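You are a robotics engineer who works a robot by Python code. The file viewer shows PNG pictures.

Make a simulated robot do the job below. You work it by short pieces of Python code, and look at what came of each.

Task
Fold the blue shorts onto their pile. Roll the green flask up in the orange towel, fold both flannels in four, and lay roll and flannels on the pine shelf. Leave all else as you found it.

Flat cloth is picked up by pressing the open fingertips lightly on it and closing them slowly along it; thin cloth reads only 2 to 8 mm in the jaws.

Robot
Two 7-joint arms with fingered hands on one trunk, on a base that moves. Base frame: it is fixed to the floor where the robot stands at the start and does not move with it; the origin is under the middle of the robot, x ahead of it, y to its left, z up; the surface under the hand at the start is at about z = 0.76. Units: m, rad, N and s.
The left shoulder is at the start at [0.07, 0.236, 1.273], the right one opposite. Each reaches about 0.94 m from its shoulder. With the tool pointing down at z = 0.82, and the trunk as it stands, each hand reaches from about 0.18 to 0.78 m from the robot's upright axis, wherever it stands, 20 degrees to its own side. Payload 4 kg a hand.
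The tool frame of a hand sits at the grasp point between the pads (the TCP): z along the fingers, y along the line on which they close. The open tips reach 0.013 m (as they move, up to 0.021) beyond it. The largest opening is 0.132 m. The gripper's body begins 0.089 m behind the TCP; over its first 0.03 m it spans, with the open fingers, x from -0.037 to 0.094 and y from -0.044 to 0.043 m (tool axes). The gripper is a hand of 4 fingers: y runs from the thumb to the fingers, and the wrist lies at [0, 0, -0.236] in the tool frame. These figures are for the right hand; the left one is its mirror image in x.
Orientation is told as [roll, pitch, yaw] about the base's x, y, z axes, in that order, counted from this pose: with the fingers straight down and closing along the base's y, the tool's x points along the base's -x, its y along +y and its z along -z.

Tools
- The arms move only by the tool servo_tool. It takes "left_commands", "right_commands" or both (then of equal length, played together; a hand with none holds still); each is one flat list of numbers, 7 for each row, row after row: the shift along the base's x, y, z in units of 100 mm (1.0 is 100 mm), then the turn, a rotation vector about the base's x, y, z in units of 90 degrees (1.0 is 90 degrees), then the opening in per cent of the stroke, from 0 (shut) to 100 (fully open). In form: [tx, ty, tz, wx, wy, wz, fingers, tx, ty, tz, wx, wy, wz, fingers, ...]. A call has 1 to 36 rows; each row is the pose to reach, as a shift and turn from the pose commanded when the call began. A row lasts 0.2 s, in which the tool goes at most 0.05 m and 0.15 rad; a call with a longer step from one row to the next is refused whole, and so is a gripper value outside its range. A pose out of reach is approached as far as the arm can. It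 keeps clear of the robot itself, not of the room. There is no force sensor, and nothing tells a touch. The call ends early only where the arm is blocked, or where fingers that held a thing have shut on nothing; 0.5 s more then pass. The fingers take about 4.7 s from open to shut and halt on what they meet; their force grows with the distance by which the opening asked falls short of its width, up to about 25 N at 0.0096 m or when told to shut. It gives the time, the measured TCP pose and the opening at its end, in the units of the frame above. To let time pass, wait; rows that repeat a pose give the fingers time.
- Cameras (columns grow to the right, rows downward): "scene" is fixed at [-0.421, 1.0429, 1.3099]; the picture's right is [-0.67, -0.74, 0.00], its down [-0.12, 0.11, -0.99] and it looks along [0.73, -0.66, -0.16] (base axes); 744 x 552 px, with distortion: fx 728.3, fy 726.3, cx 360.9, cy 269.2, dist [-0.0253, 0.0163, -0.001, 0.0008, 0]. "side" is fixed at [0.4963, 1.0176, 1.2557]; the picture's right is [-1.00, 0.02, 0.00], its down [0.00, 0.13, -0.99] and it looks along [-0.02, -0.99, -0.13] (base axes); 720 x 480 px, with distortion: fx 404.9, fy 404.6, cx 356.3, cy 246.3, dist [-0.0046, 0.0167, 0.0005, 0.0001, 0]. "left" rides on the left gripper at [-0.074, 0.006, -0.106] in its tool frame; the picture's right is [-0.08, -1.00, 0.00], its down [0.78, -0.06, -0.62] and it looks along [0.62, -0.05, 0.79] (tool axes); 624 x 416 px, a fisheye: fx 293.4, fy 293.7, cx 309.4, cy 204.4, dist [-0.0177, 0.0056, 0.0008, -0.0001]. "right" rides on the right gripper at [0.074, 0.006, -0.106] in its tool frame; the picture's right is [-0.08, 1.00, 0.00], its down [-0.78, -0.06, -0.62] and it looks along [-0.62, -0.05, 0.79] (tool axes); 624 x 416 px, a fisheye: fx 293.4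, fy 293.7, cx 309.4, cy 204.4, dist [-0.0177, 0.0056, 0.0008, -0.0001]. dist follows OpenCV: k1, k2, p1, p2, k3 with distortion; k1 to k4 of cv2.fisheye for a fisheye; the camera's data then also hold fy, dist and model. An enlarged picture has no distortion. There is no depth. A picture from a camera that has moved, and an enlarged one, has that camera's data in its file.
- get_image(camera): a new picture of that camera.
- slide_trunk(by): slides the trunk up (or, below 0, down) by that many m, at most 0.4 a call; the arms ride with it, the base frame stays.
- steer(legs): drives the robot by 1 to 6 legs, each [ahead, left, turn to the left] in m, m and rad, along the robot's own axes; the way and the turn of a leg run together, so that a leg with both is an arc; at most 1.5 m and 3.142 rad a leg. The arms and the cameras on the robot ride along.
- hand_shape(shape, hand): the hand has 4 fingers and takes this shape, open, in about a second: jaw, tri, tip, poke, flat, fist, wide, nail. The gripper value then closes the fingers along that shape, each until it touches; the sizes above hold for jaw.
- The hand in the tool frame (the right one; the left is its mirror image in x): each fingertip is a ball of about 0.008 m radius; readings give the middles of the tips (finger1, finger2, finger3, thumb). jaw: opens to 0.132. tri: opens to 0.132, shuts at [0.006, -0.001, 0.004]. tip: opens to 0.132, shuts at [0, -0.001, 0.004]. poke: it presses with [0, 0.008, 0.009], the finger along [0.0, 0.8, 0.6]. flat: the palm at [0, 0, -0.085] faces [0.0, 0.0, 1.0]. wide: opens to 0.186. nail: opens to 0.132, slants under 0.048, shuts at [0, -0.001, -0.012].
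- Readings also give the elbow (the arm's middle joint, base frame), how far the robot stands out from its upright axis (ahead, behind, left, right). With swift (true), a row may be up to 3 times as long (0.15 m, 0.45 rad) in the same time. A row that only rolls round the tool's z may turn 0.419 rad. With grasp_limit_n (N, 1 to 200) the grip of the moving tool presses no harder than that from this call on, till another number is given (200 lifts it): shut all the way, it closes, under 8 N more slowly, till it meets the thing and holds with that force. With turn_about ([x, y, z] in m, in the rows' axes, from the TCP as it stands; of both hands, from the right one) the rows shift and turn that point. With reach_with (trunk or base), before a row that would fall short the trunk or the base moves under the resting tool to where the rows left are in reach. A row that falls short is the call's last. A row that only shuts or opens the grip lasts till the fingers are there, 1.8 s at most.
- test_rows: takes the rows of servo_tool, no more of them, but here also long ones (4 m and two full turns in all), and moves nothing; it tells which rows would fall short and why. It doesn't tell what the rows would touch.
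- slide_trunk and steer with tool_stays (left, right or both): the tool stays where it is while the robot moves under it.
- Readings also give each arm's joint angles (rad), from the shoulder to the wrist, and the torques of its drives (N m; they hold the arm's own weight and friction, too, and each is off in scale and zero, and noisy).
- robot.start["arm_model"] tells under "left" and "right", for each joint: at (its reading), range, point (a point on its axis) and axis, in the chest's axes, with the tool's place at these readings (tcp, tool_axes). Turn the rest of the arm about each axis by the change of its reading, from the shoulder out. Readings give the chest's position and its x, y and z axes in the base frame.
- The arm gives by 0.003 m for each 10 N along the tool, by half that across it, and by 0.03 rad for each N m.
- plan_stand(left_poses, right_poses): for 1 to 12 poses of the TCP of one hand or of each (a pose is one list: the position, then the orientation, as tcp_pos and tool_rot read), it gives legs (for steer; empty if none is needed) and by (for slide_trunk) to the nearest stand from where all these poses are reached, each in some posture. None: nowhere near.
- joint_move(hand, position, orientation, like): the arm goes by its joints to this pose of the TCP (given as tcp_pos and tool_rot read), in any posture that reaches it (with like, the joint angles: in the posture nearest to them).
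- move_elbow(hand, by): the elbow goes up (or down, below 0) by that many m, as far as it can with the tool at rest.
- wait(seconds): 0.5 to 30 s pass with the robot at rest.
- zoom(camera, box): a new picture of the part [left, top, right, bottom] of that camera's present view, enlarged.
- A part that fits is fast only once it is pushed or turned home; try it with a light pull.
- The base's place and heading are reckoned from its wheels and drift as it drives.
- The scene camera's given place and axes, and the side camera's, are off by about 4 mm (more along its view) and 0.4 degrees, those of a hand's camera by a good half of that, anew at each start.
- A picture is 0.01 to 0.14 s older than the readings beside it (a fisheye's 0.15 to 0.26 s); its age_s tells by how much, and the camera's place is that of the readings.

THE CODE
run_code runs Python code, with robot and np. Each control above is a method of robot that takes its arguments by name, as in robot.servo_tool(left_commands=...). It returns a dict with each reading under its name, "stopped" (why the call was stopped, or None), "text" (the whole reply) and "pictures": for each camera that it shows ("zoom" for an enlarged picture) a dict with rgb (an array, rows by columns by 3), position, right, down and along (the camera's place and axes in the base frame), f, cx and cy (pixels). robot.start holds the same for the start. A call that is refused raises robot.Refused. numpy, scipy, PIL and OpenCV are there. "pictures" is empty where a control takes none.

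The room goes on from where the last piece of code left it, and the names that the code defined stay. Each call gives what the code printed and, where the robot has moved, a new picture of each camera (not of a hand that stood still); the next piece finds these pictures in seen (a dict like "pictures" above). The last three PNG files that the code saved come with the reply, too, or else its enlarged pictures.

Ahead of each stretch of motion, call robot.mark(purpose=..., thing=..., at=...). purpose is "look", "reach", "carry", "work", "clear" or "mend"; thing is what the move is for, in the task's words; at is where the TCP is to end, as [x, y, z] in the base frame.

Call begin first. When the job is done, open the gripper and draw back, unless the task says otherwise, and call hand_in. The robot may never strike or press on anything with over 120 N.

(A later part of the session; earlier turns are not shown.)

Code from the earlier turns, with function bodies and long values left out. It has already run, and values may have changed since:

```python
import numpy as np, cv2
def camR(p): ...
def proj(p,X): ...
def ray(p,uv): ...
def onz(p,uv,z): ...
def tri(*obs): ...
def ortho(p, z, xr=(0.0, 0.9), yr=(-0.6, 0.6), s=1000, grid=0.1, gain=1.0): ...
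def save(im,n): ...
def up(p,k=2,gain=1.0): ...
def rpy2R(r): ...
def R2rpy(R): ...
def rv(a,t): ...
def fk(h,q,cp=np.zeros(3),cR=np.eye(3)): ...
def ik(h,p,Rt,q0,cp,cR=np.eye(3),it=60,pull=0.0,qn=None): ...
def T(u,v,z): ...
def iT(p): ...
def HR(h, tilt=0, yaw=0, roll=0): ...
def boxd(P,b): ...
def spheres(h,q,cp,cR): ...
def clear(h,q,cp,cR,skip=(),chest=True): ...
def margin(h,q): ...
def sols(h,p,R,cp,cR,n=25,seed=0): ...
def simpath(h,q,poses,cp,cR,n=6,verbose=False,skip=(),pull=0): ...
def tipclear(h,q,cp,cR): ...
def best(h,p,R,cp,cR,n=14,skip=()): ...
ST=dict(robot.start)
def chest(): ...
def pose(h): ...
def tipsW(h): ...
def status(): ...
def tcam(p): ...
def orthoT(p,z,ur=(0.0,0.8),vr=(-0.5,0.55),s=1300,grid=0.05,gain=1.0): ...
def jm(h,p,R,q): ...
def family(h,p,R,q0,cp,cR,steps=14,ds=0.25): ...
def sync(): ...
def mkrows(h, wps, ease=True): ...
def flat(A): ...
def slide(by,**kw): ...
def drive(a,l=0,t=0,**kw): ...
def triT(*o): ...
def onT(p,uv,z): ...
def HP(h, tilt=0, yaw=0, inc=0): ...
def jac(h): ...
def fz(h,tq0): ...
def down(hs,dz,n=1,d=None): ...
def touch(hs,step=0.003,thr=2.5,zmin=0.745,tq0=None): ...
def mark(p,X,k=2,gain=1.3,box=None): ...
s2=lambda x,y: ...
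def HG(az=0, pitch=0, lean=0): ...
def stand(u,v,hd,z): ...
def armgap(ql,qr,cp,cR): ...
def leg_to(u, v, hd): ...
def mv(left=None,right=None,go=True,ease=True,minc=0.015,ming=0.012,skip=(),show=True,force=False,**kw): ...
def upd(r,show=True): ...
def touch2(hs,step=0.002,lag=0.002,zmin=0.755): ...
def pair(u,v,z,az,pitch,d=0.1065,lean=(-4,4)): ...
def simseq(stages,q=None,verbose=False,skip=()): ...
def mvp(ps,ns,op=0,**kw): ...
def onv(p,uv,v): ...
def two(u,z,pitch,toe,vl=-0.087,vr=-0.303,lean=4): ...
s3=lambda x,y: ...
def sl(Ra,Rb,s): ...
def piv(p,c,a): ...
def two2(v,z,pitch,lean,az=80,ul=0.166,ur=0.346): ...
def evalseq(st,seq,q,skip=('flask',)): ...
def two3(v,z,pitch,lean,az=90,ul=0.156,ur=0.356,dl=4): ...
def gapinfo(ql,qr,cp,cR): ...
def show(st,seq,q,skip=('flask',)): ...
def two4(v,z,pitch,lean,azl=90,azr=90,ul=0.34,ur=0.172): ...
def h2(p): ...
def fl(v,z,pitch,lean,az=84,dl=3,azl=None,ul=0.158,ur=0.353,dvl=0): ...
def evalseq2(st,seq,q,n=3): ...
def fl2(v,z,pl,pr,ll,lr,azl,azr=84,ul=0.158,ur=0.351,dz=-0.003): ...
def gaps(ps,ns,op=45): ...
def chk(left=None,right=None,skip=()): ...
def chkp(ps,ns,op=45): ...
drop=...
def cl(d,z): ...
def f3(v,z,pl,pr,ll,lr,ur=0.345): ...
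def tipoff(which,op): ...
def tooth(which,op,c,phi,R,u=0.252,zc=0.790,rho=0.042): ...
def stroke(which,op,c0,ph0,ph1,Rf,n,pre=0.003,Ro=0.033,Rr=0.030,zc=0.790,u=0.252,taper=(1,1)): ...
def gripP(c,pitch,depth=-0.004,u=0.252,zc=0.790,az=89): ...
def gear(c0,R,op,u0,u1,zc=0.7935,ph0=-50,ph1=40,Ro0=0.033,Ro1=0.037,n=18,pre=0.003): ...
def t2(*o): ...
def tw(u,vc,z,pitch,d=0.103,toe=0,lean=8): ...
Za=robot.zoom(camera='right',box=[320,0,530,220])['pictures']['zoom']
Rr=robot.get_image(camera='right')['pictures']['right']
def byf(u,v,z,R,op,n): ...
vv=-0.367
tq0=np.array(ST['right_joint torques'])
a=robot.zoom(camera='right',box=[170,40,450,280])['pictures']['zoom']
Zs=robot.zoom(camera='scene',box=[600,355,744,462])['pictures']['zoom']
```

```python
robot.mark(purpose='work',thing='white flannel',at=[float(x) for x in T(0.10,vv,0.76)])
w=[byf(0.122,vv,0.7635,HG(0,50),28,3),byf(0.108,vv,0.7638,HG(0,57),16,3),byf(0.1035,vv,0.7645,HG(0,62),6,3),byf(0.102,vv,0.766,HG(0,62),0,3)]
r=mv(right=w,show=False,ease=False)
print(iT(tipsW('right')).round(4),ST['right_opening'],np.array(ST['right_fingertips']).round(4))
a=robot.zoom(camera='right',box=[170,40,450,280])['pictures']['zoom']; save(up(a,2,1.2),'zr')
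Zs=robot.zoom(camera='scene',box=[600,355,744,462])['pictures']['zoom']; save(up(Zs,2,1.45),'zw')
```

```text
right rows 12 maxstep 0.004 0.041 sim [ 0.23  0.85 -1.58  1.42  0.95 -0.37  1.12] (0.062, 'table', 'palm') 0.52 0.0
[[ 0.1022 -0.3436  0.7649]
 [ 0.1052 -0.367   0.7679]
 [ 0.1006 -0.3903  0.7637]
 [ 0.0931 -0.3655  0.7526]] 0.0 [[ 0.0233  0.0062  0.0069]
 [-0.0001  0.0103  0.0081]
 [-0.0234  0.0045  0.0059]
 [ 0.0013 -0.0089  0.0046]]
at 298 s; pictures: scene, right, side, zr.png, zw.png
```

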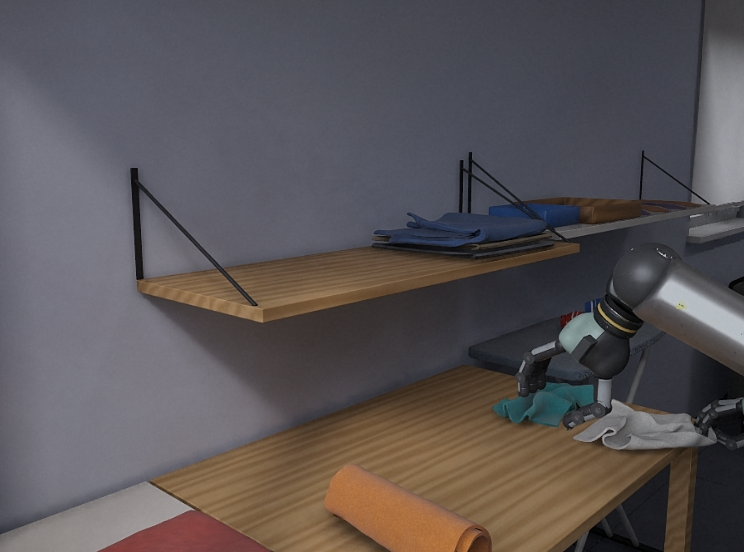

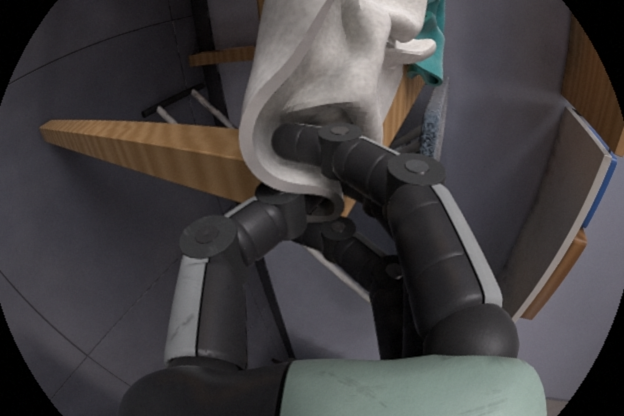

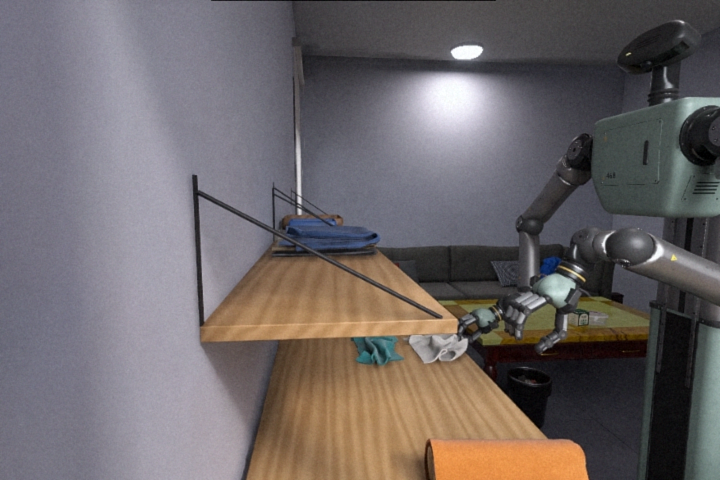

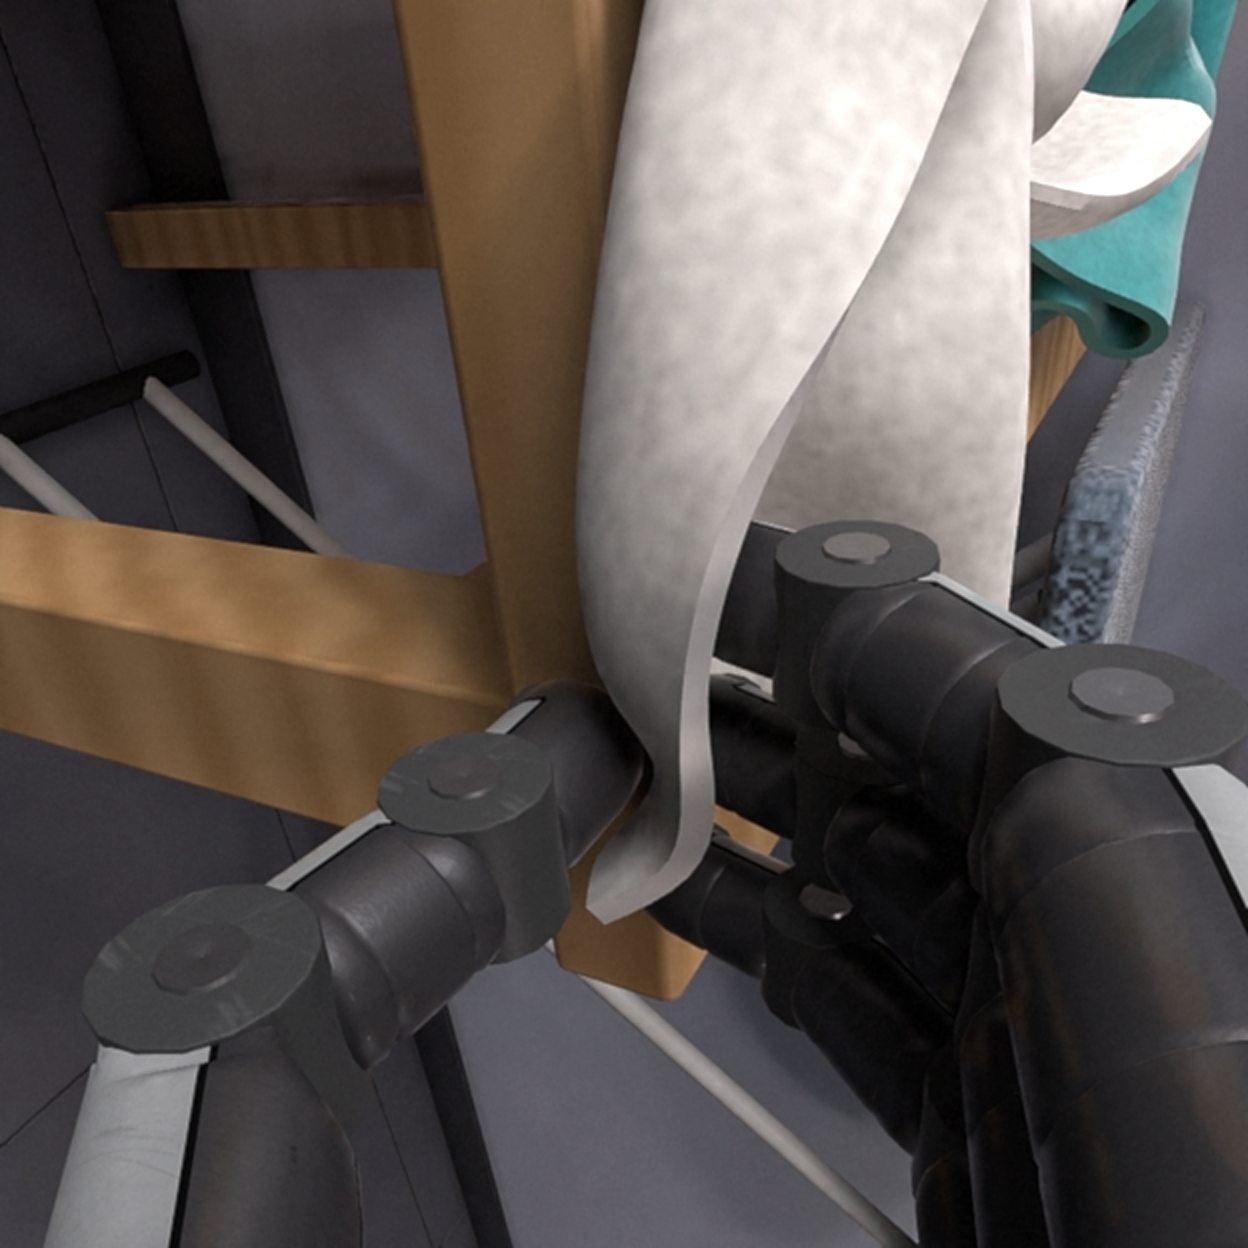

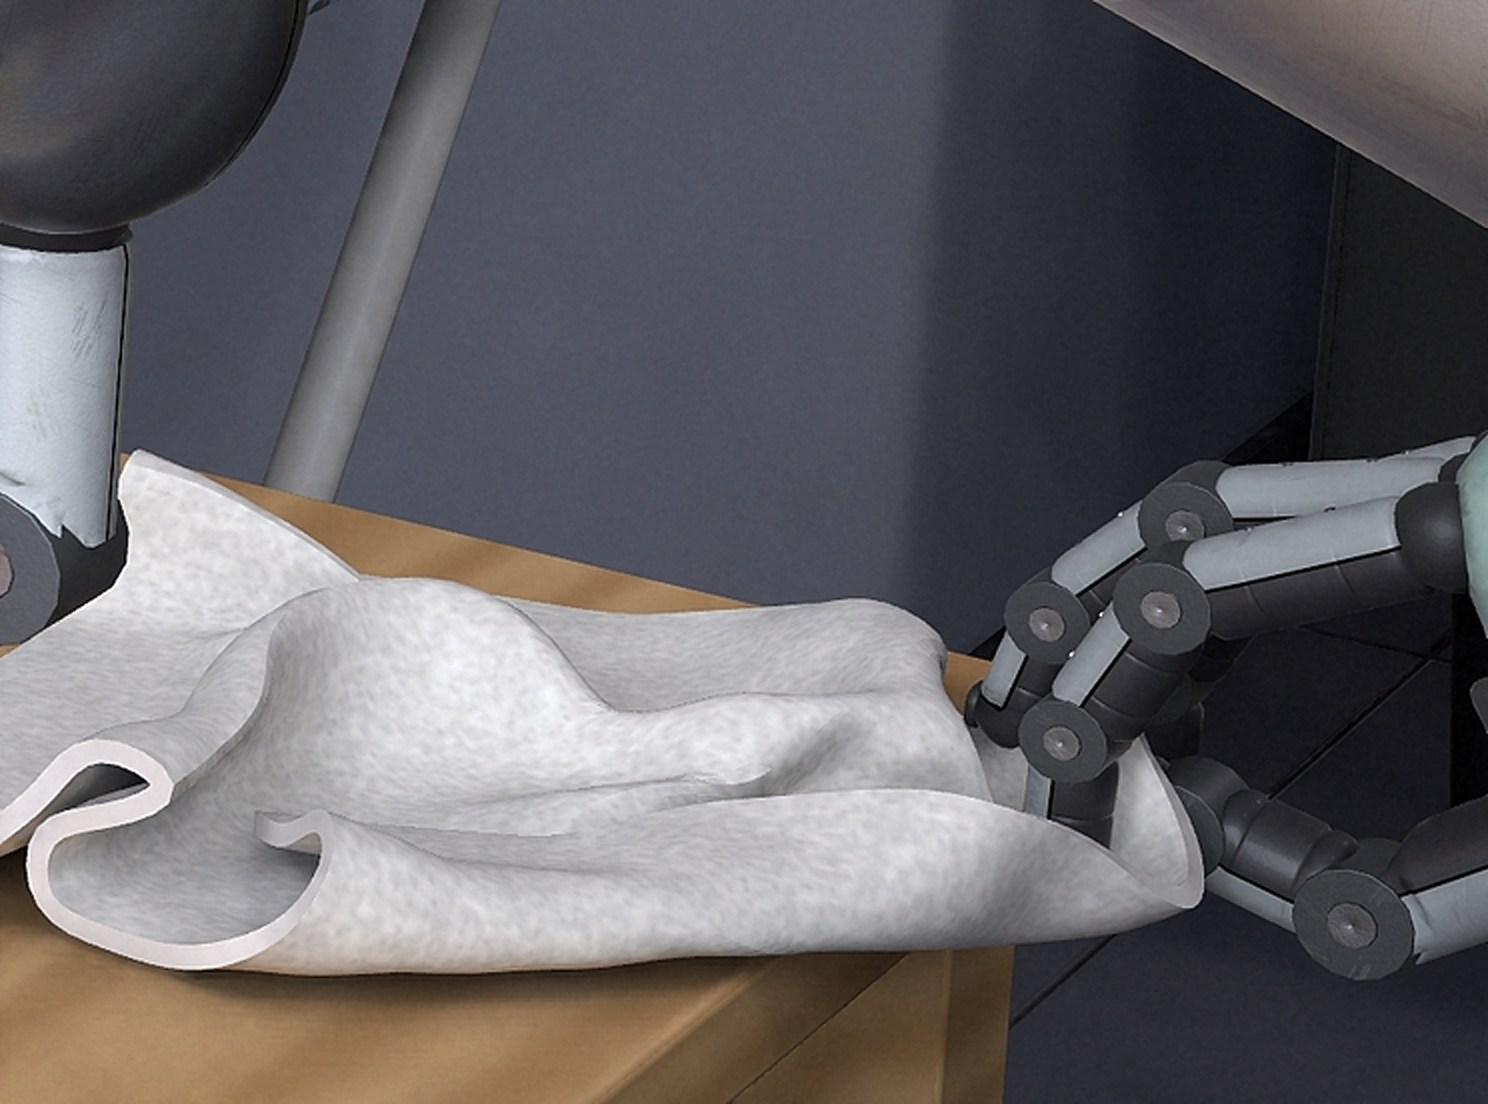

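```python
robot.mark(purpose='work',thing='white flannel',at=[float(x) for x in T(0.19,-0.15,1.06)])
r=mv(right=[(T(0.085,-0.365,0.80),HG(0,58),0,2),(T(0.11,-0.30,0.97),HG(5,42,8),0,6),(T(0.19,-0.15,1.06),HG(10,32,18),0,7)])
if r:
    robot.wait(seconds=0.5) if False else None
    Zs=robot.zoom(camera='scene',box=[480,250,744,470])['pictures']['zoom']; save(up(Zs,2,1.45),'zw')
    Zd=robot.zoom(camera='side',box=[370,250,560,410])['pictures']['zoom']; save(up(Zd,2,1.2),'zd')
```

```text
right rows 15 maxstep 0.037 0.069 sim [ 1.06  0.87 -1.17  2.03 -1.06 -0.47  2.18] (0.095, 'table', 'palm') 0.25 0.0
t 301.5 base [-0.3677, -0.0762, 0.089] chest(T) [-0.367 -0.044  1.39 ]
left T [0.136  0.1766 0.9504] open 0.0521 q [-0.01  0.23  0.01  2.09 -1.24 -1.36  1.35] (0.142, 'chest', 'fore') tq [13.72, 2.32, 1.05, 4.89, 0.61, 0.19, 0.0]
right T [ 0.1904 -0.1501  1.0603] open 0.0 q [ 1.07  0.88 -1.18  2.05 -1.05 -0.47  2.19] (0.222, 'shelf', 'palm') tq [13.3, 3.18, 7.76, 1.43, 1.46, -0.33, -0.06]
at 303 s; pictures: scene, right, side, zw.png, zd.png
```

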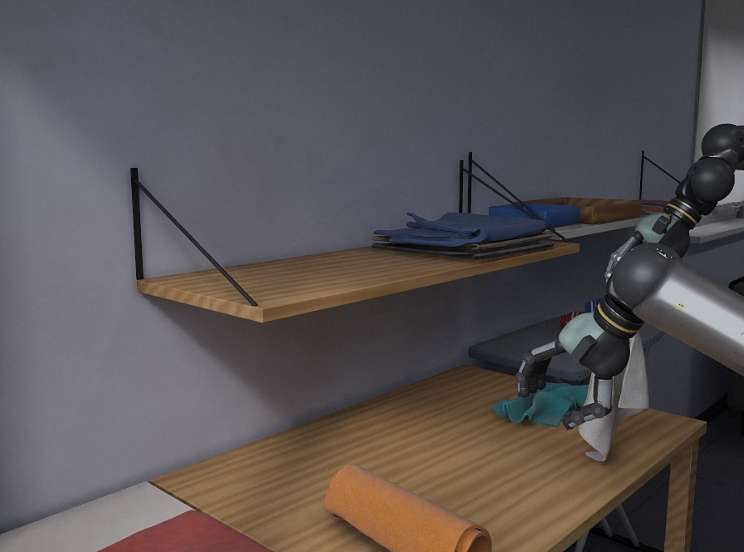

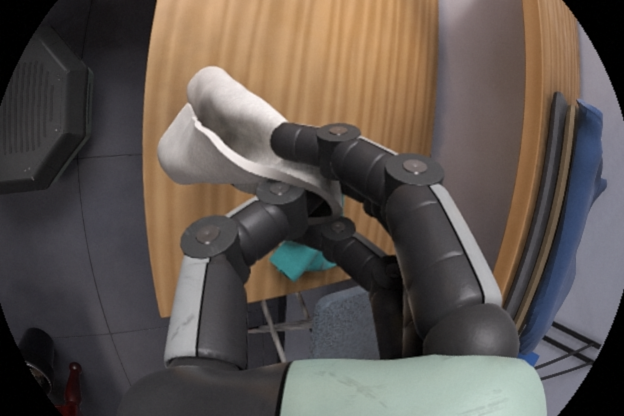

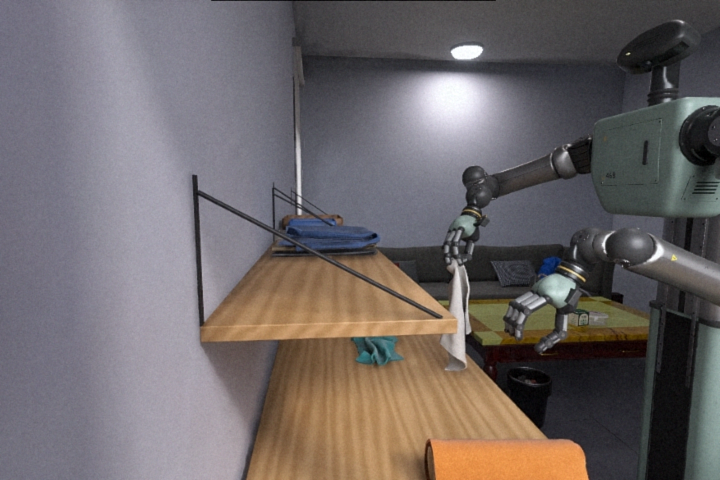

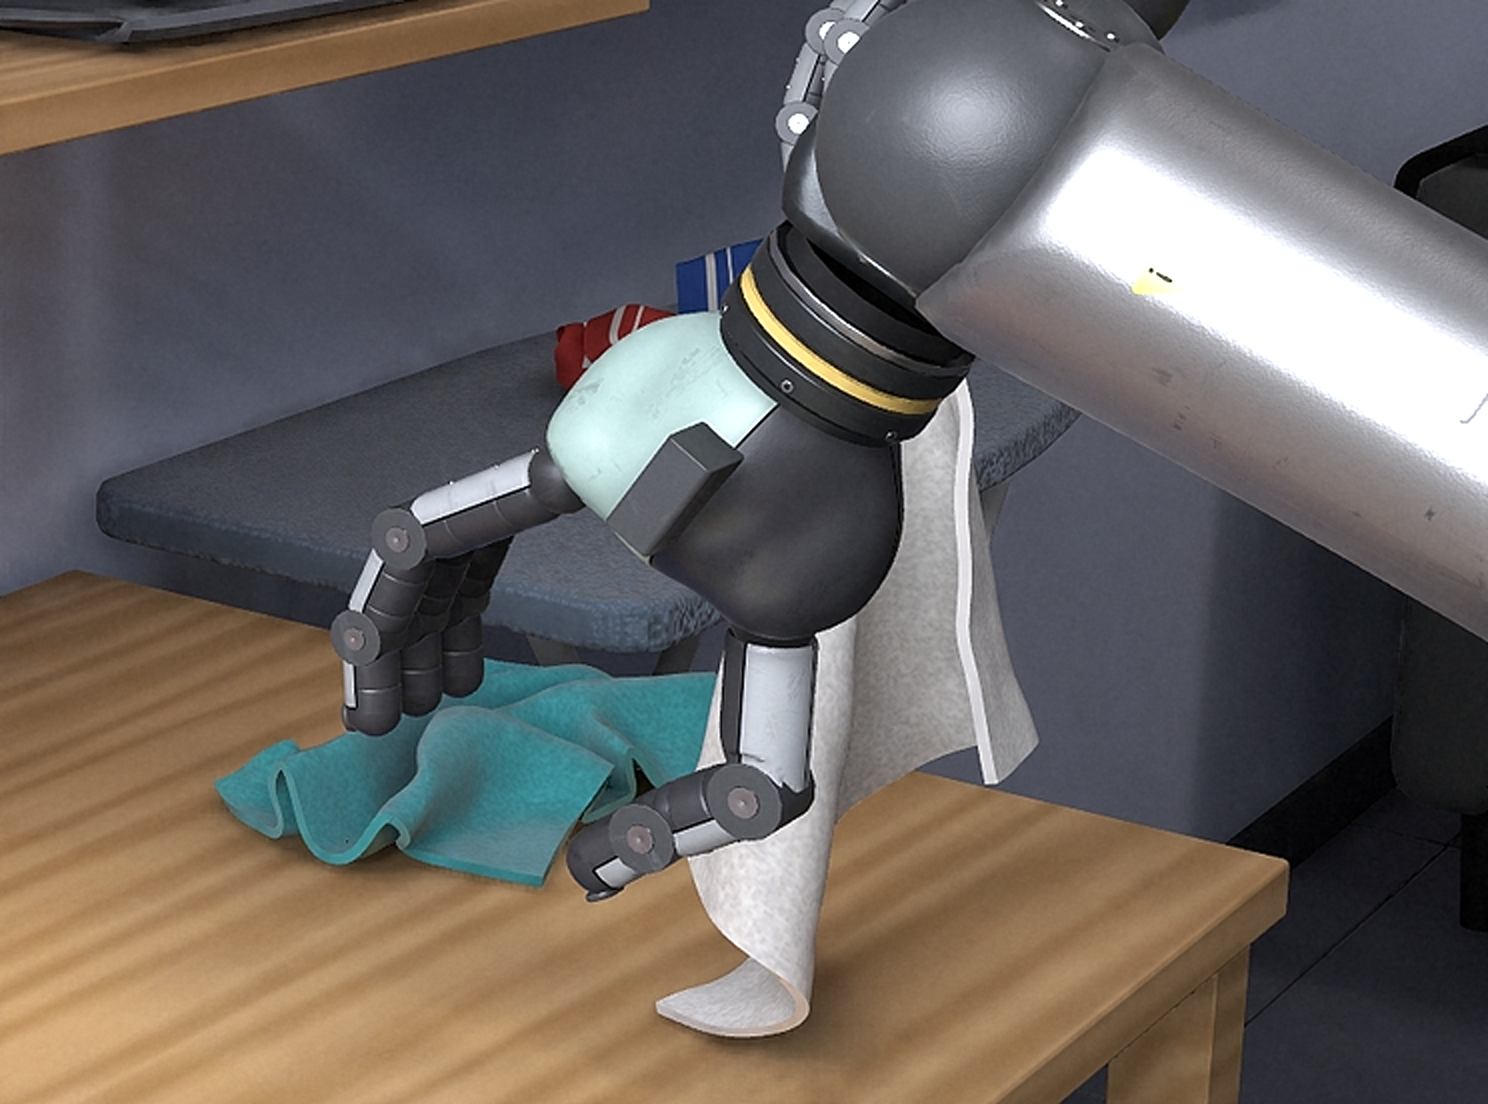

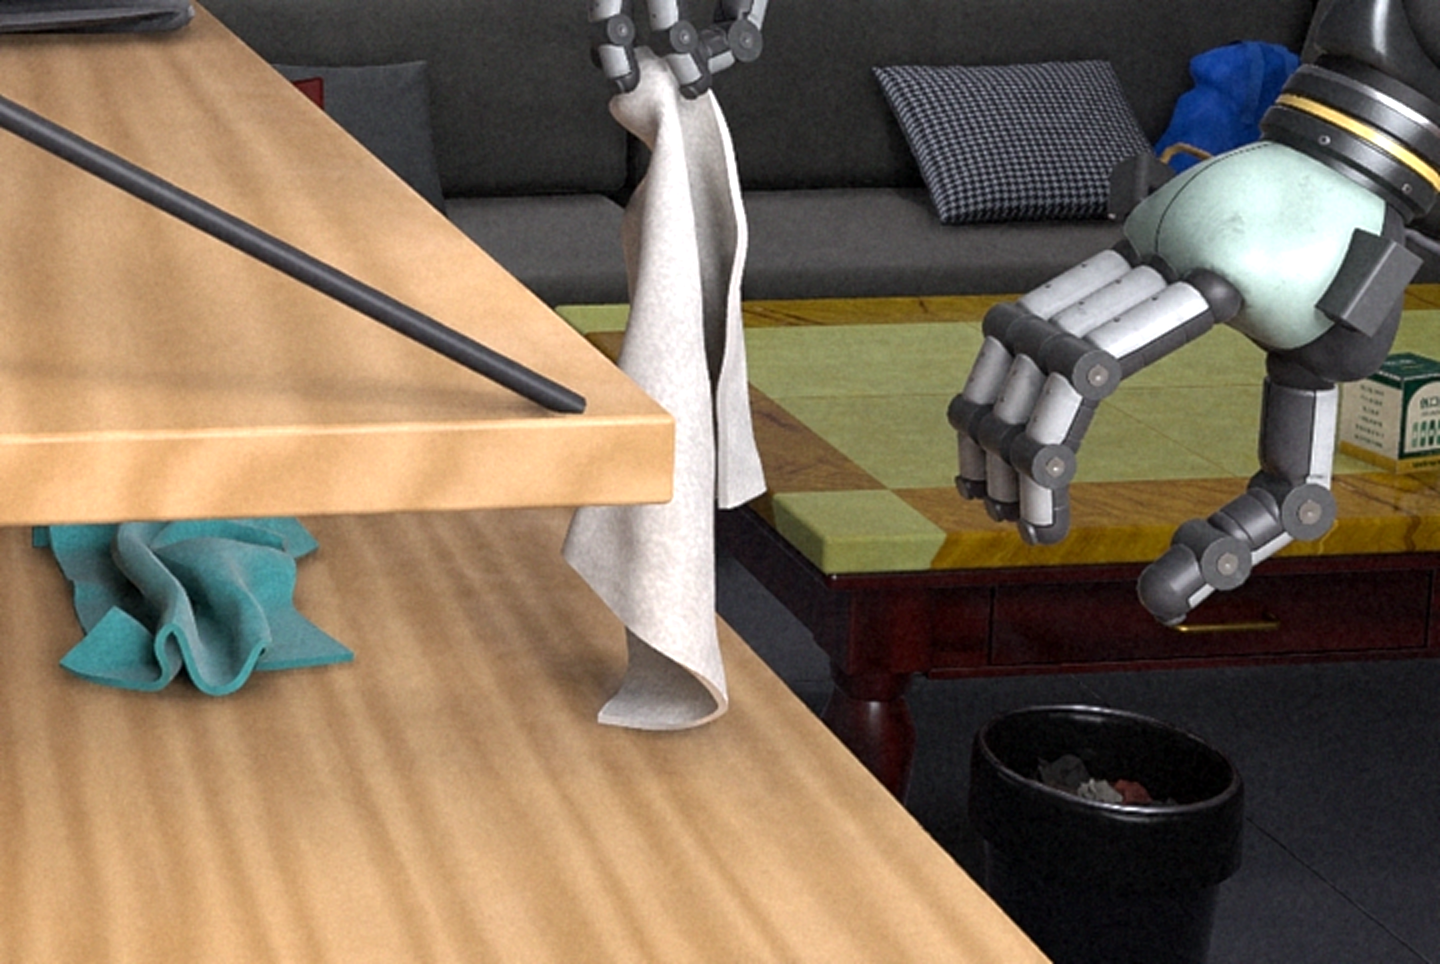

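```python
Zr=robot.zoom(camera='right',box=[140,50,300,210])['pictures']['zoom']; save(up(Zr,2,1.15),'zr')
print('W2',t2((Zs,(990,782)),(Zd,(724,507))))
print('fold',t2((Zs,(1038,740)),(Zd,(764,492))))
print('edge mid',t2((Zs,(963,625)),(Zd,(727,370))))
print('edge up',t2((Zs,(968,430)),(Zd,(743,215))))
print('W1',t2((Zs,(657,1008)),(Zd,(599,720))))
print('big fold bottom',t2((Zs,(808,1010)),(Zd,(727,700))))
print(iT(tipsW('right')).round(3))
```

```text
W2 (array([ 0.1342, -0.1642,  0.852 ]), [0.0109, 0.0109])
fold (array([ 0.117 , -0.1577,  0.8675]), [0.0166, 0.0166])
edge mid (array([ 0.1402, -0.1488,  0.9195]), [0.0036, 0.0036])
edge up (array([ 0.1385, -0.1385,  0.9955]), [0.0, 0.0])
W1 (array([ 0.2192, -0.0916,  0.7709]), [0.0054, 0.0054])
big fold bottom (array([ 0.161 , -0.0836,  0.7859]), [0.0092, 0.0092])
[[ 0.175 -0.13   1.062]
 [ 0.205 -0.145  1.061]
 [ 0.189 -0.173  1.049]
 [ 0.19  -0.15   1.057]]
at 304 s; pictures: zr.png
```

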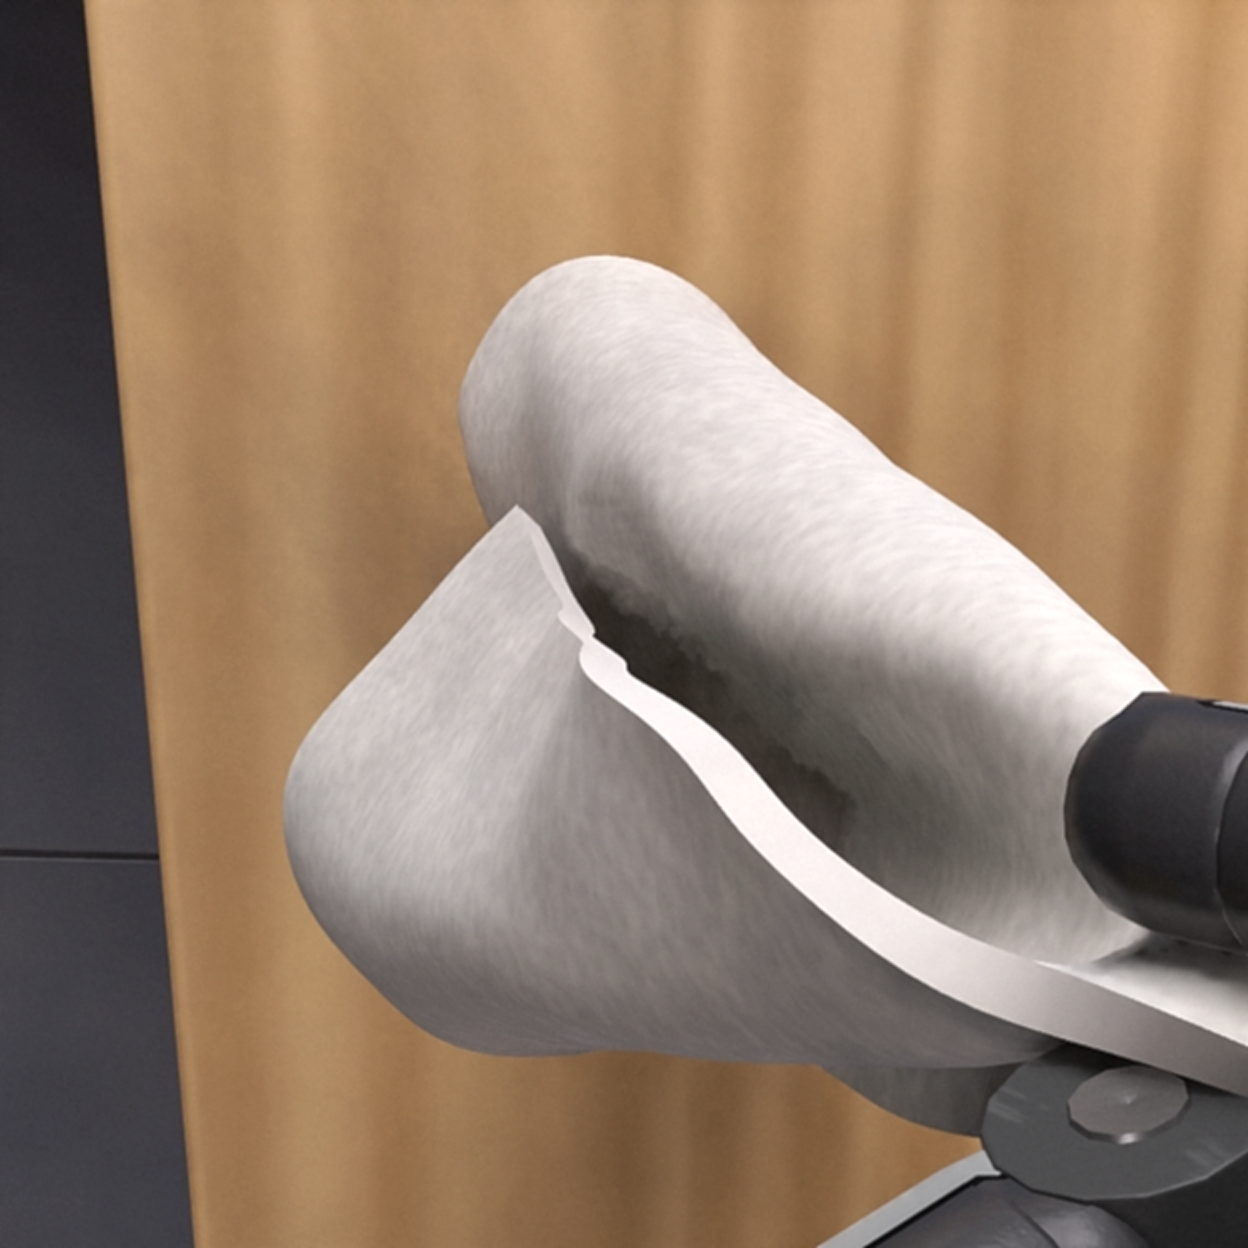

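```python
P={c:robot.get_image(camera=c)['pictures'][c] for c in ['scene','side','left','right']}
import inspect
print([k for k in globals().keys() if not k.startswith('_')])
save(up(P['side'],2,1.0),'a_side'); save(up(P['left'],2,1.0),'a_left'); save(up(P['scene'],2,1.0),'a_scene')
```

```text
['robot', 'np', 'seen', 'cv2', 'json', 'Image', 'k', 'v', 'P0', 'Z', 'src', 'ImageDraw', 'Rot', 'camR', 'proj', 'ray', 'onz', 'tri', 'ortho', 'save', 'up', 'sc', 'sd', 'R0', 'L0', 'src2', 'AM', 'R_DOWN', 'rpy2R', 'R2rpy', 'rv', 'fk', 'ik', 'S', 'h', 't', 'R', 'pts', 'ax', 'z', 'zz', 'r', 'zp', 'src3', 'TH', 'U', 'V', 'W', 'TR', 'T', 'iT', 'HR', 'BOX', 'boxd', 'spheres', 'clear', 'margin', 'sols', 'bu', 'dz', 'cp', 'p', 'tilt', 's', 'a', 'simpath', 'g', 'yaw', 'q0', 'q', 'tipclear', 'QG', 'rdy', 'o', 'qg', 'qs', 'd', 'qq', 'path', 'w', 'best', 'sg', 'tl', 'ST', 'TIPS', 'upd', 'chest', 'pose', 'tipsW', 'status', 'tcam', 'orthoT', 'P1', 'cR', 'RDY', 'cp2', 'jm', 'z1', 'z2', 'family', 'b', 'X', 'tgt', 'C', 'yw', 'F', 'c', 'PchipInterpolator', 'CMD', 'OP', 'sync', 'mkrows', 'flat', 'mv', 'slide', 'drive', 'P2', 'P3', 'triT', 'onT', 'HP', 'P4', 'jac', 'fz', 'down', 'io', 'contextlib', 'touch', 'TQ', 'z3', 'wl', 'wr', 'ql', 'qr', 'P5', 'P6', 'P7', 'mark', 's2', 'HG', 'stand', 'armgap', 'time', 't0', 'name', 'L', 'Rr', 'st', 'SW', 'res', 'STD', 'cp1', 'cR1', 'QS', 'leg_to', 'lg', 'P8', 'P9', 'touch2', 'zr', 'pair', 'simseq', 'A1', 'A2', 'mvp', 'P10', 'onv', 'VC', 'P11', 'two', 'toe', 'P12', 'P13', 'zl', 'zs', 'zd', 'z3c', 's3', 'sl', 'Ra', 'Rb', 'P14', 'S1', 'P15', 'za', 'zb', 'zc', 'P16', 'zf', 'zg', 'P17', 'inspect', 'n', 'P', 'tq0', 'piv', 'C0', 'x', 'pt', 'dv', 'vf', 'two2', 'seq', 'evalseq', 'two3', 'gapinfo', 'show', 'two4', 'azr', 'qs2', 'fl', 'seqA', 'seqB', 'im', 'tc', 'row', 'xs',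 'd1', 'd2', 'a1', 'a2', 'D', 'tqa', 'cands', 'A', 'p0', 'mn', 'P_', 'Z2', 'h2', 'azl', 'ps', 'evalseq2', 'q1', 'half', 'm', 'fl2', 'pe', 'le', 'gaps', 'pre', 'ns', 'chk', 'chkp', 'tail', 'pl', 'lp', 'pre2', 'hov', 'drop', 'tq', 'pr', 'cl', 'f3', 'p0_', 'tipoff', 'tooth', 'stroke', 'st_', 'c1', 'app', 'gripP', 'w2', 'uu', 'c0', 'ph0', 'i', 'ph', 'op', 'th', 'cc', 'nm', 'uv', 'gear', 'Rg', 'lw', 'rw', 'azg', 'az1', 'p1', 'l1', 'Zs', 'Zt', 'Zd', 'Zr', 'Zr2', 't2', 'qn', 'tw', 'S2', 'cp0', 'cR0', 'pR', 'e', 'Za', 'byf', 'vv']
at 304 s; pictures: a_side.png, a_left.png, a_scene.png
```

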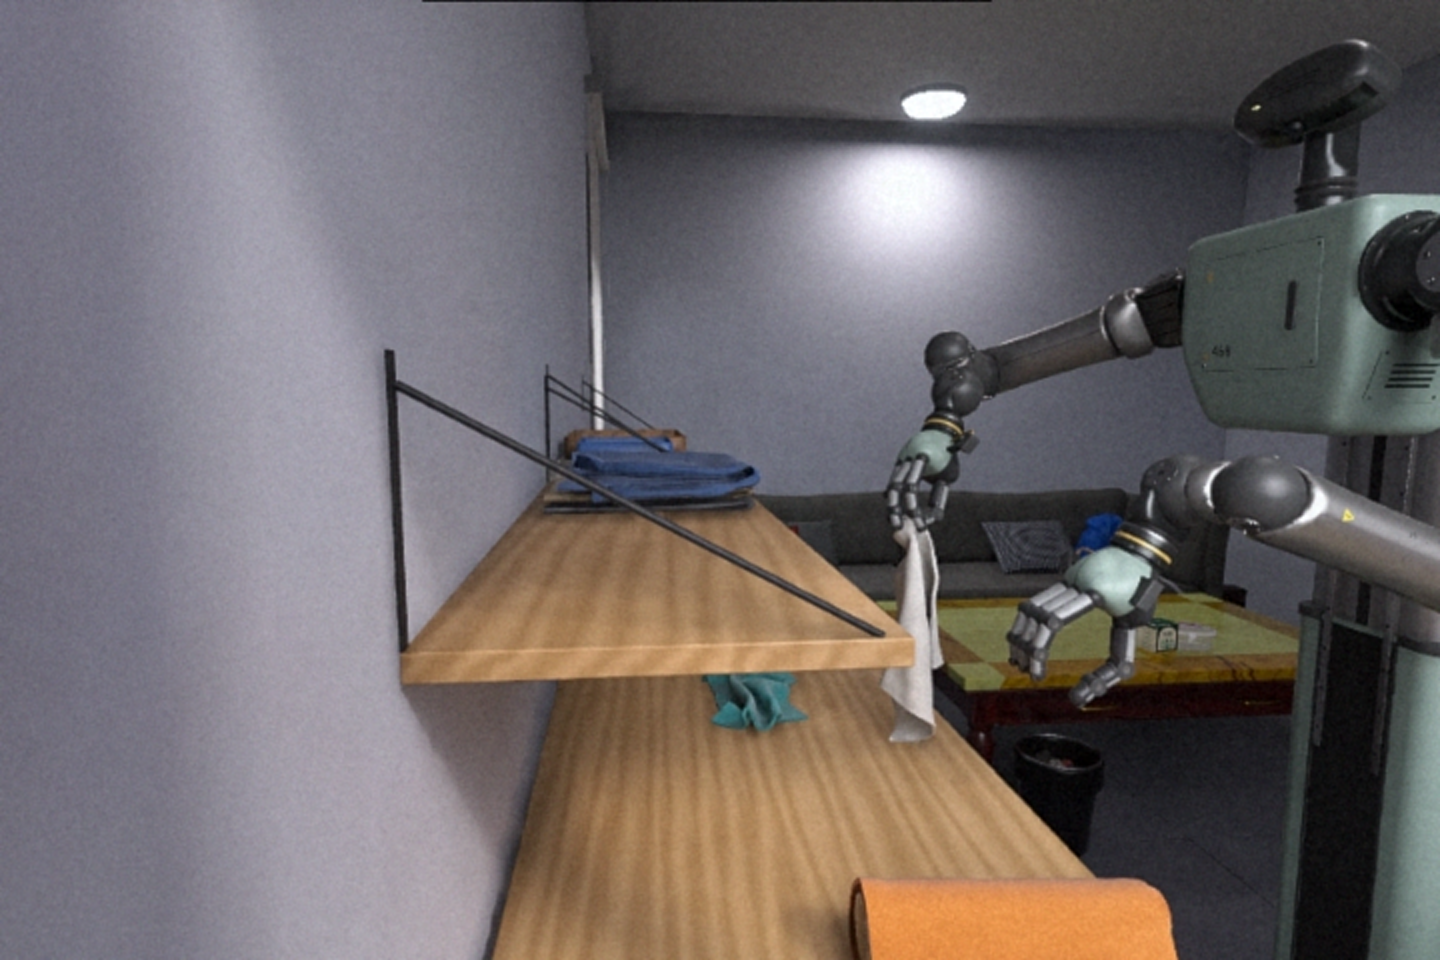

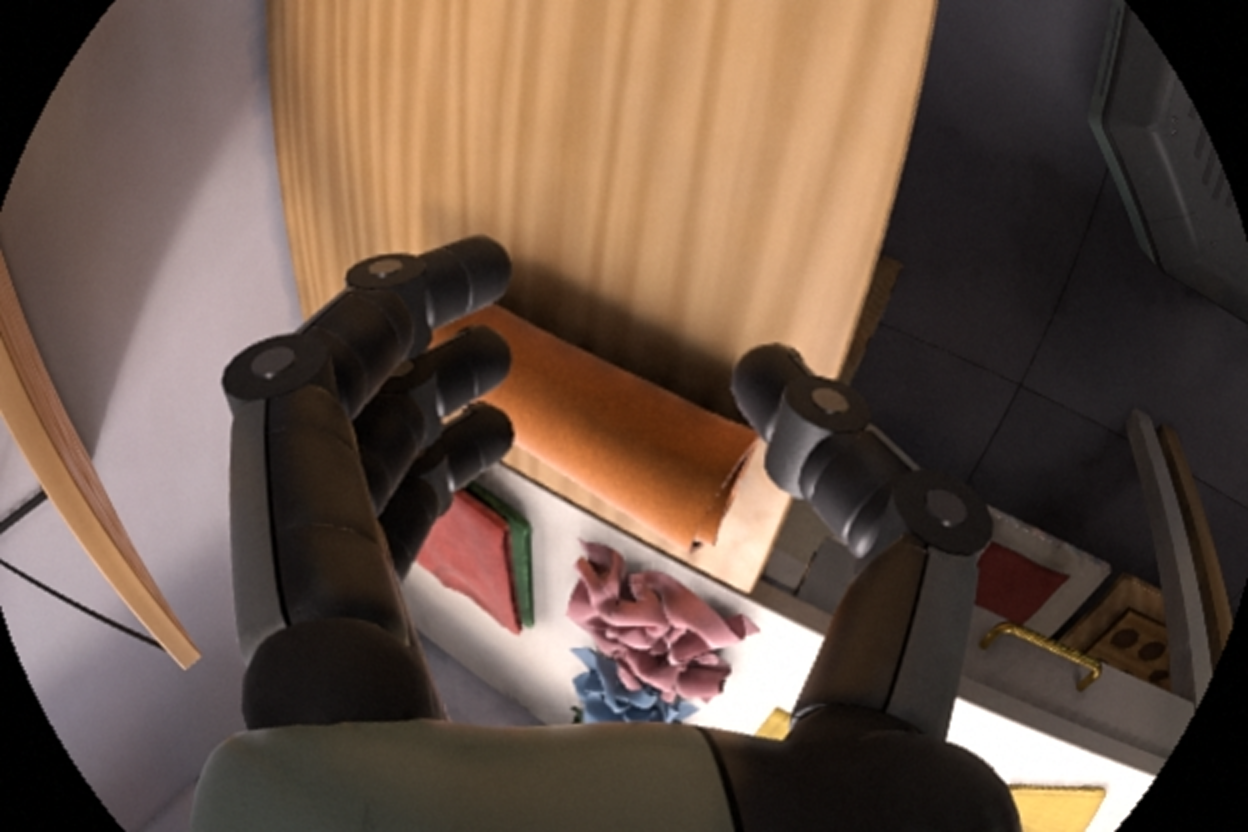

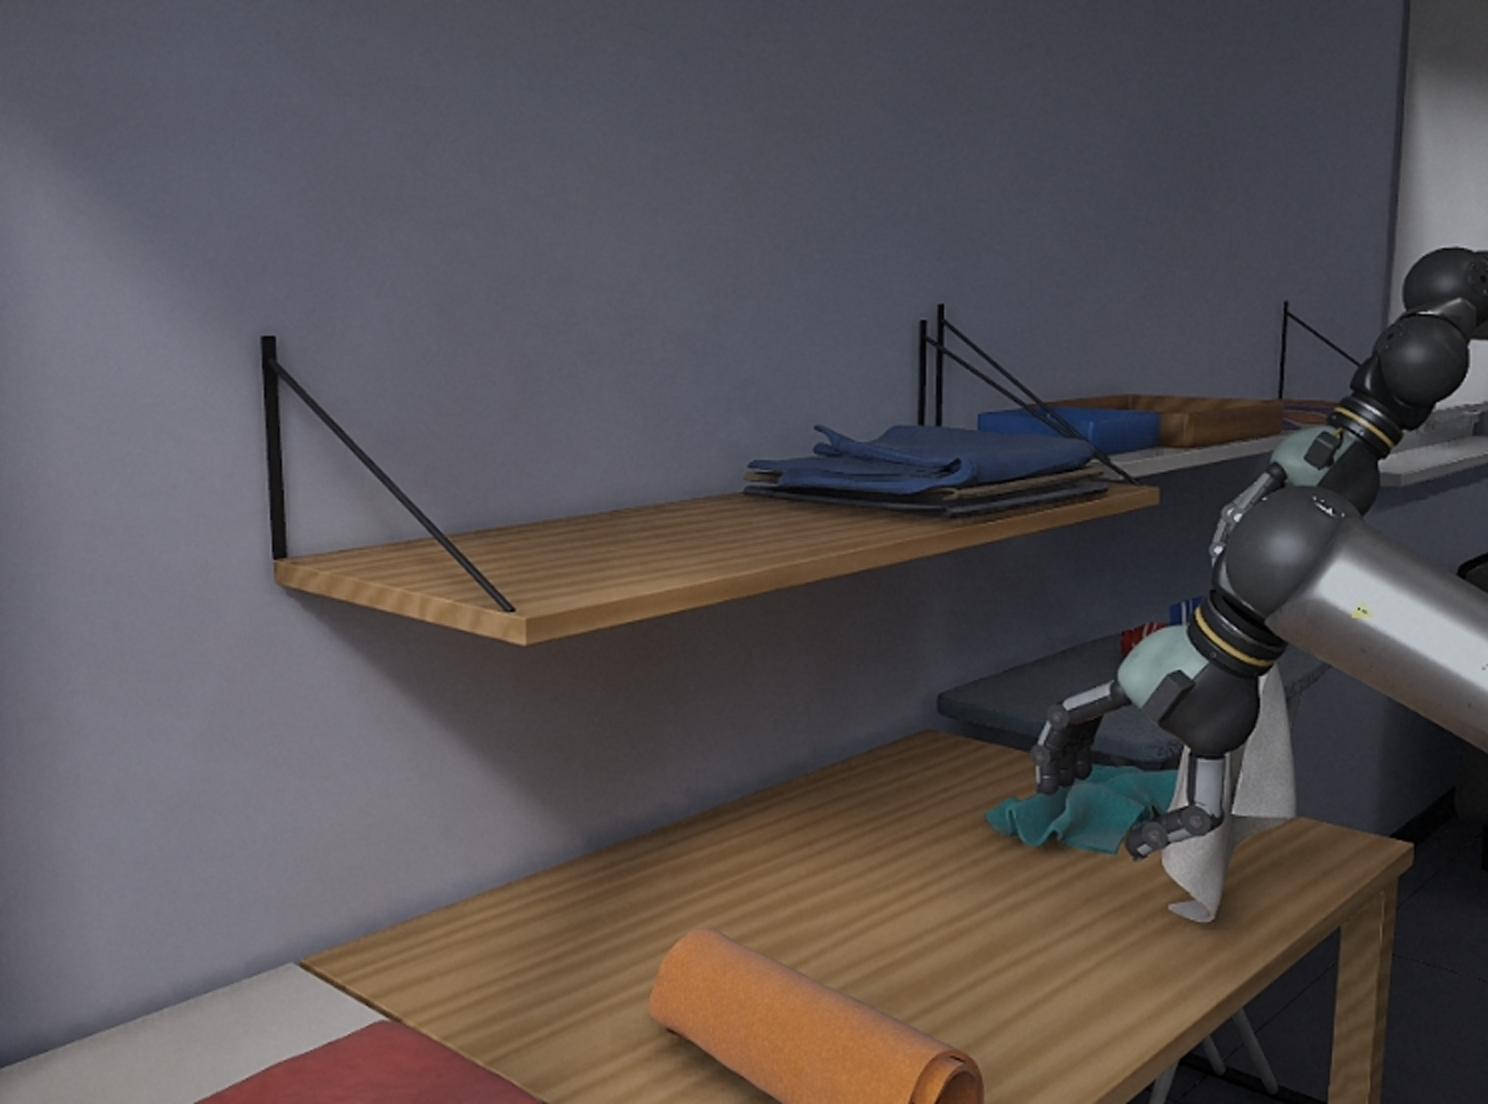

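```python
Za=robot.zoom(camera='side',box=[420,250,500,380])['pictures']['zoom']
Zb=robot.zoom(camera='scene',box=[560,300,680,470])['pictures']['zoom']
save(up(Za,1,1.0),'a_side'); save(up(Zb,1,1.2),'a_scene'); save(up(P['right'],2,1.0),'a_right')
```

```text
at 304 s; pictures: a_side.png, a_scene.png, a_right.png
```

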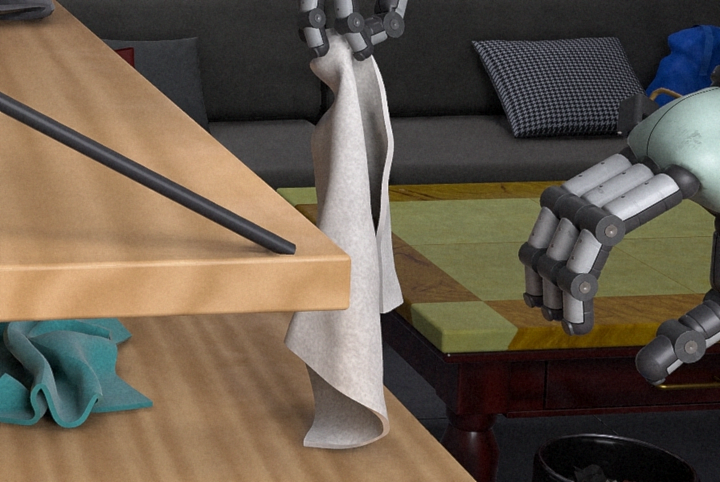

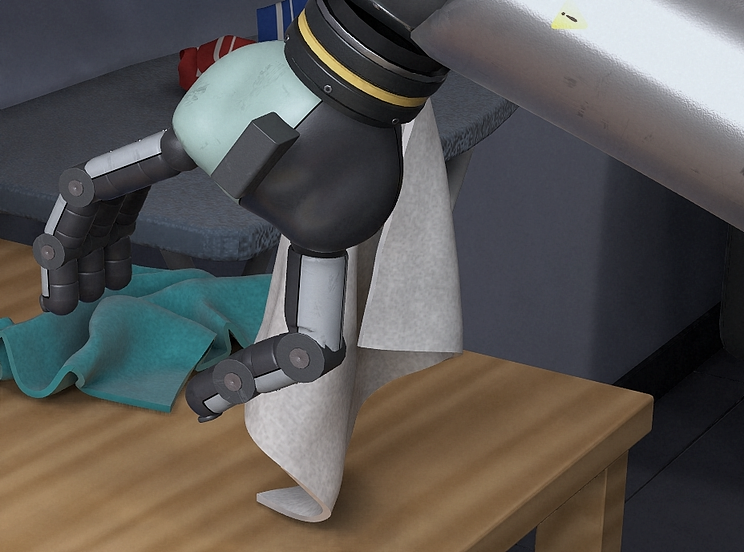

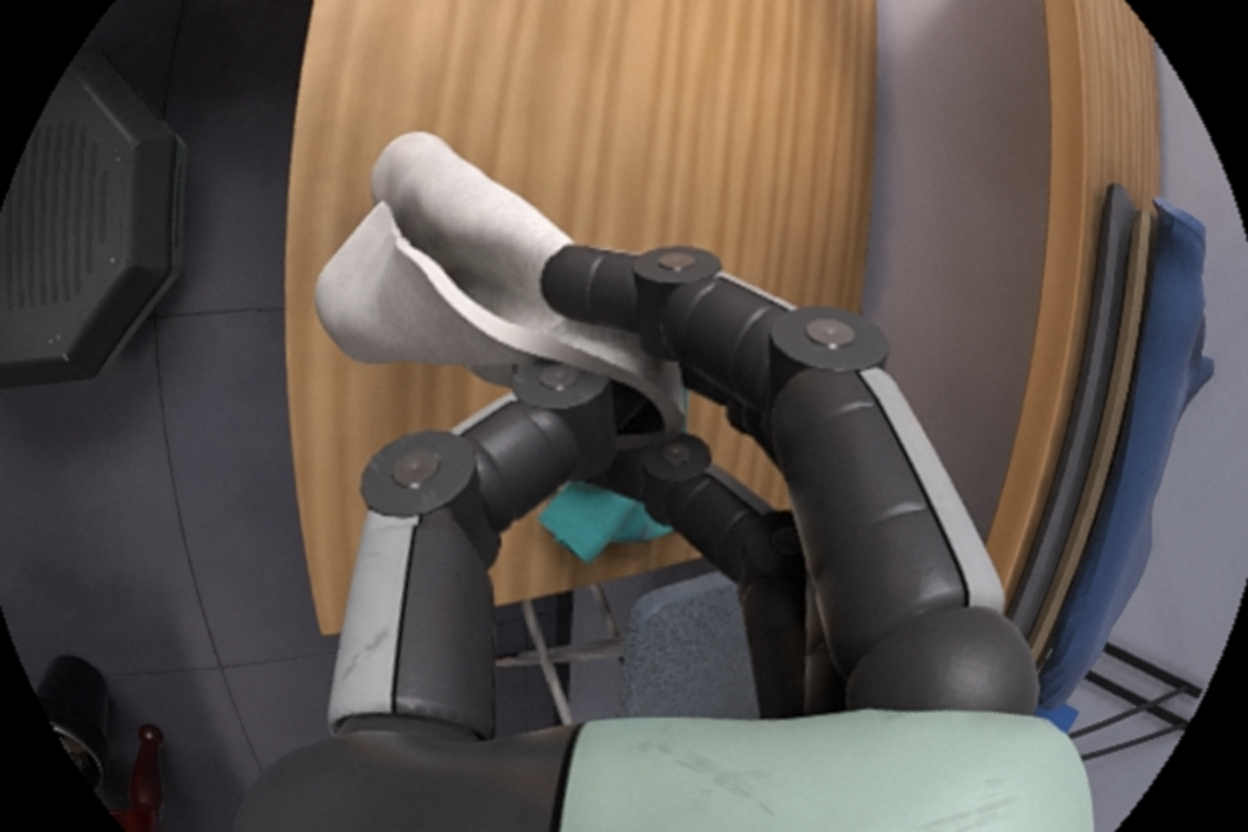

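```python
Za=robot.zoom(camera='side',box=[435,255,485,345])['pictures']['zoom']
Zb=robot.zoom(camera='scene',box=[590,360,670,440])['pictures']['zoom']
Zc=robot.zoom(camera='right',box=[140,50,330,210])['pictures']['zoom']
save(up(Za,2,1.0),'a_side'); save(up(Zb,2,1.3),'a_scene'); save(up(Zc,2,1.0),'a_right')
status()
```

```text
t 301.5 base [-0.3677, -0.0762, 0.089] chest(T) [-0.367 -0.044  1.39 ]
left T [0.136  0.1766 0.9504] open 0.0521 q [-0.01  0.23  0.01  2.09 -1.24 -1.36  1.35] (0.142, 'chest', 'fore') tq [13.72, 2.32, 1.05, 4.89, 0.61, 0.19, 0.0]
right T [ 0.1904 -0.1501  1.0603] open 0.0 q [ 1.07  0.88 -1.18  2.05 -1.05 -0.47  2.19] (0.222, 'shelf', 'palm') tq [13.3, 3.18, 7.76, 1.43, 1.46, -0.33, -0.06]
at 304 s; pictures: a_side.png, a_scene.png, a_right.png
```

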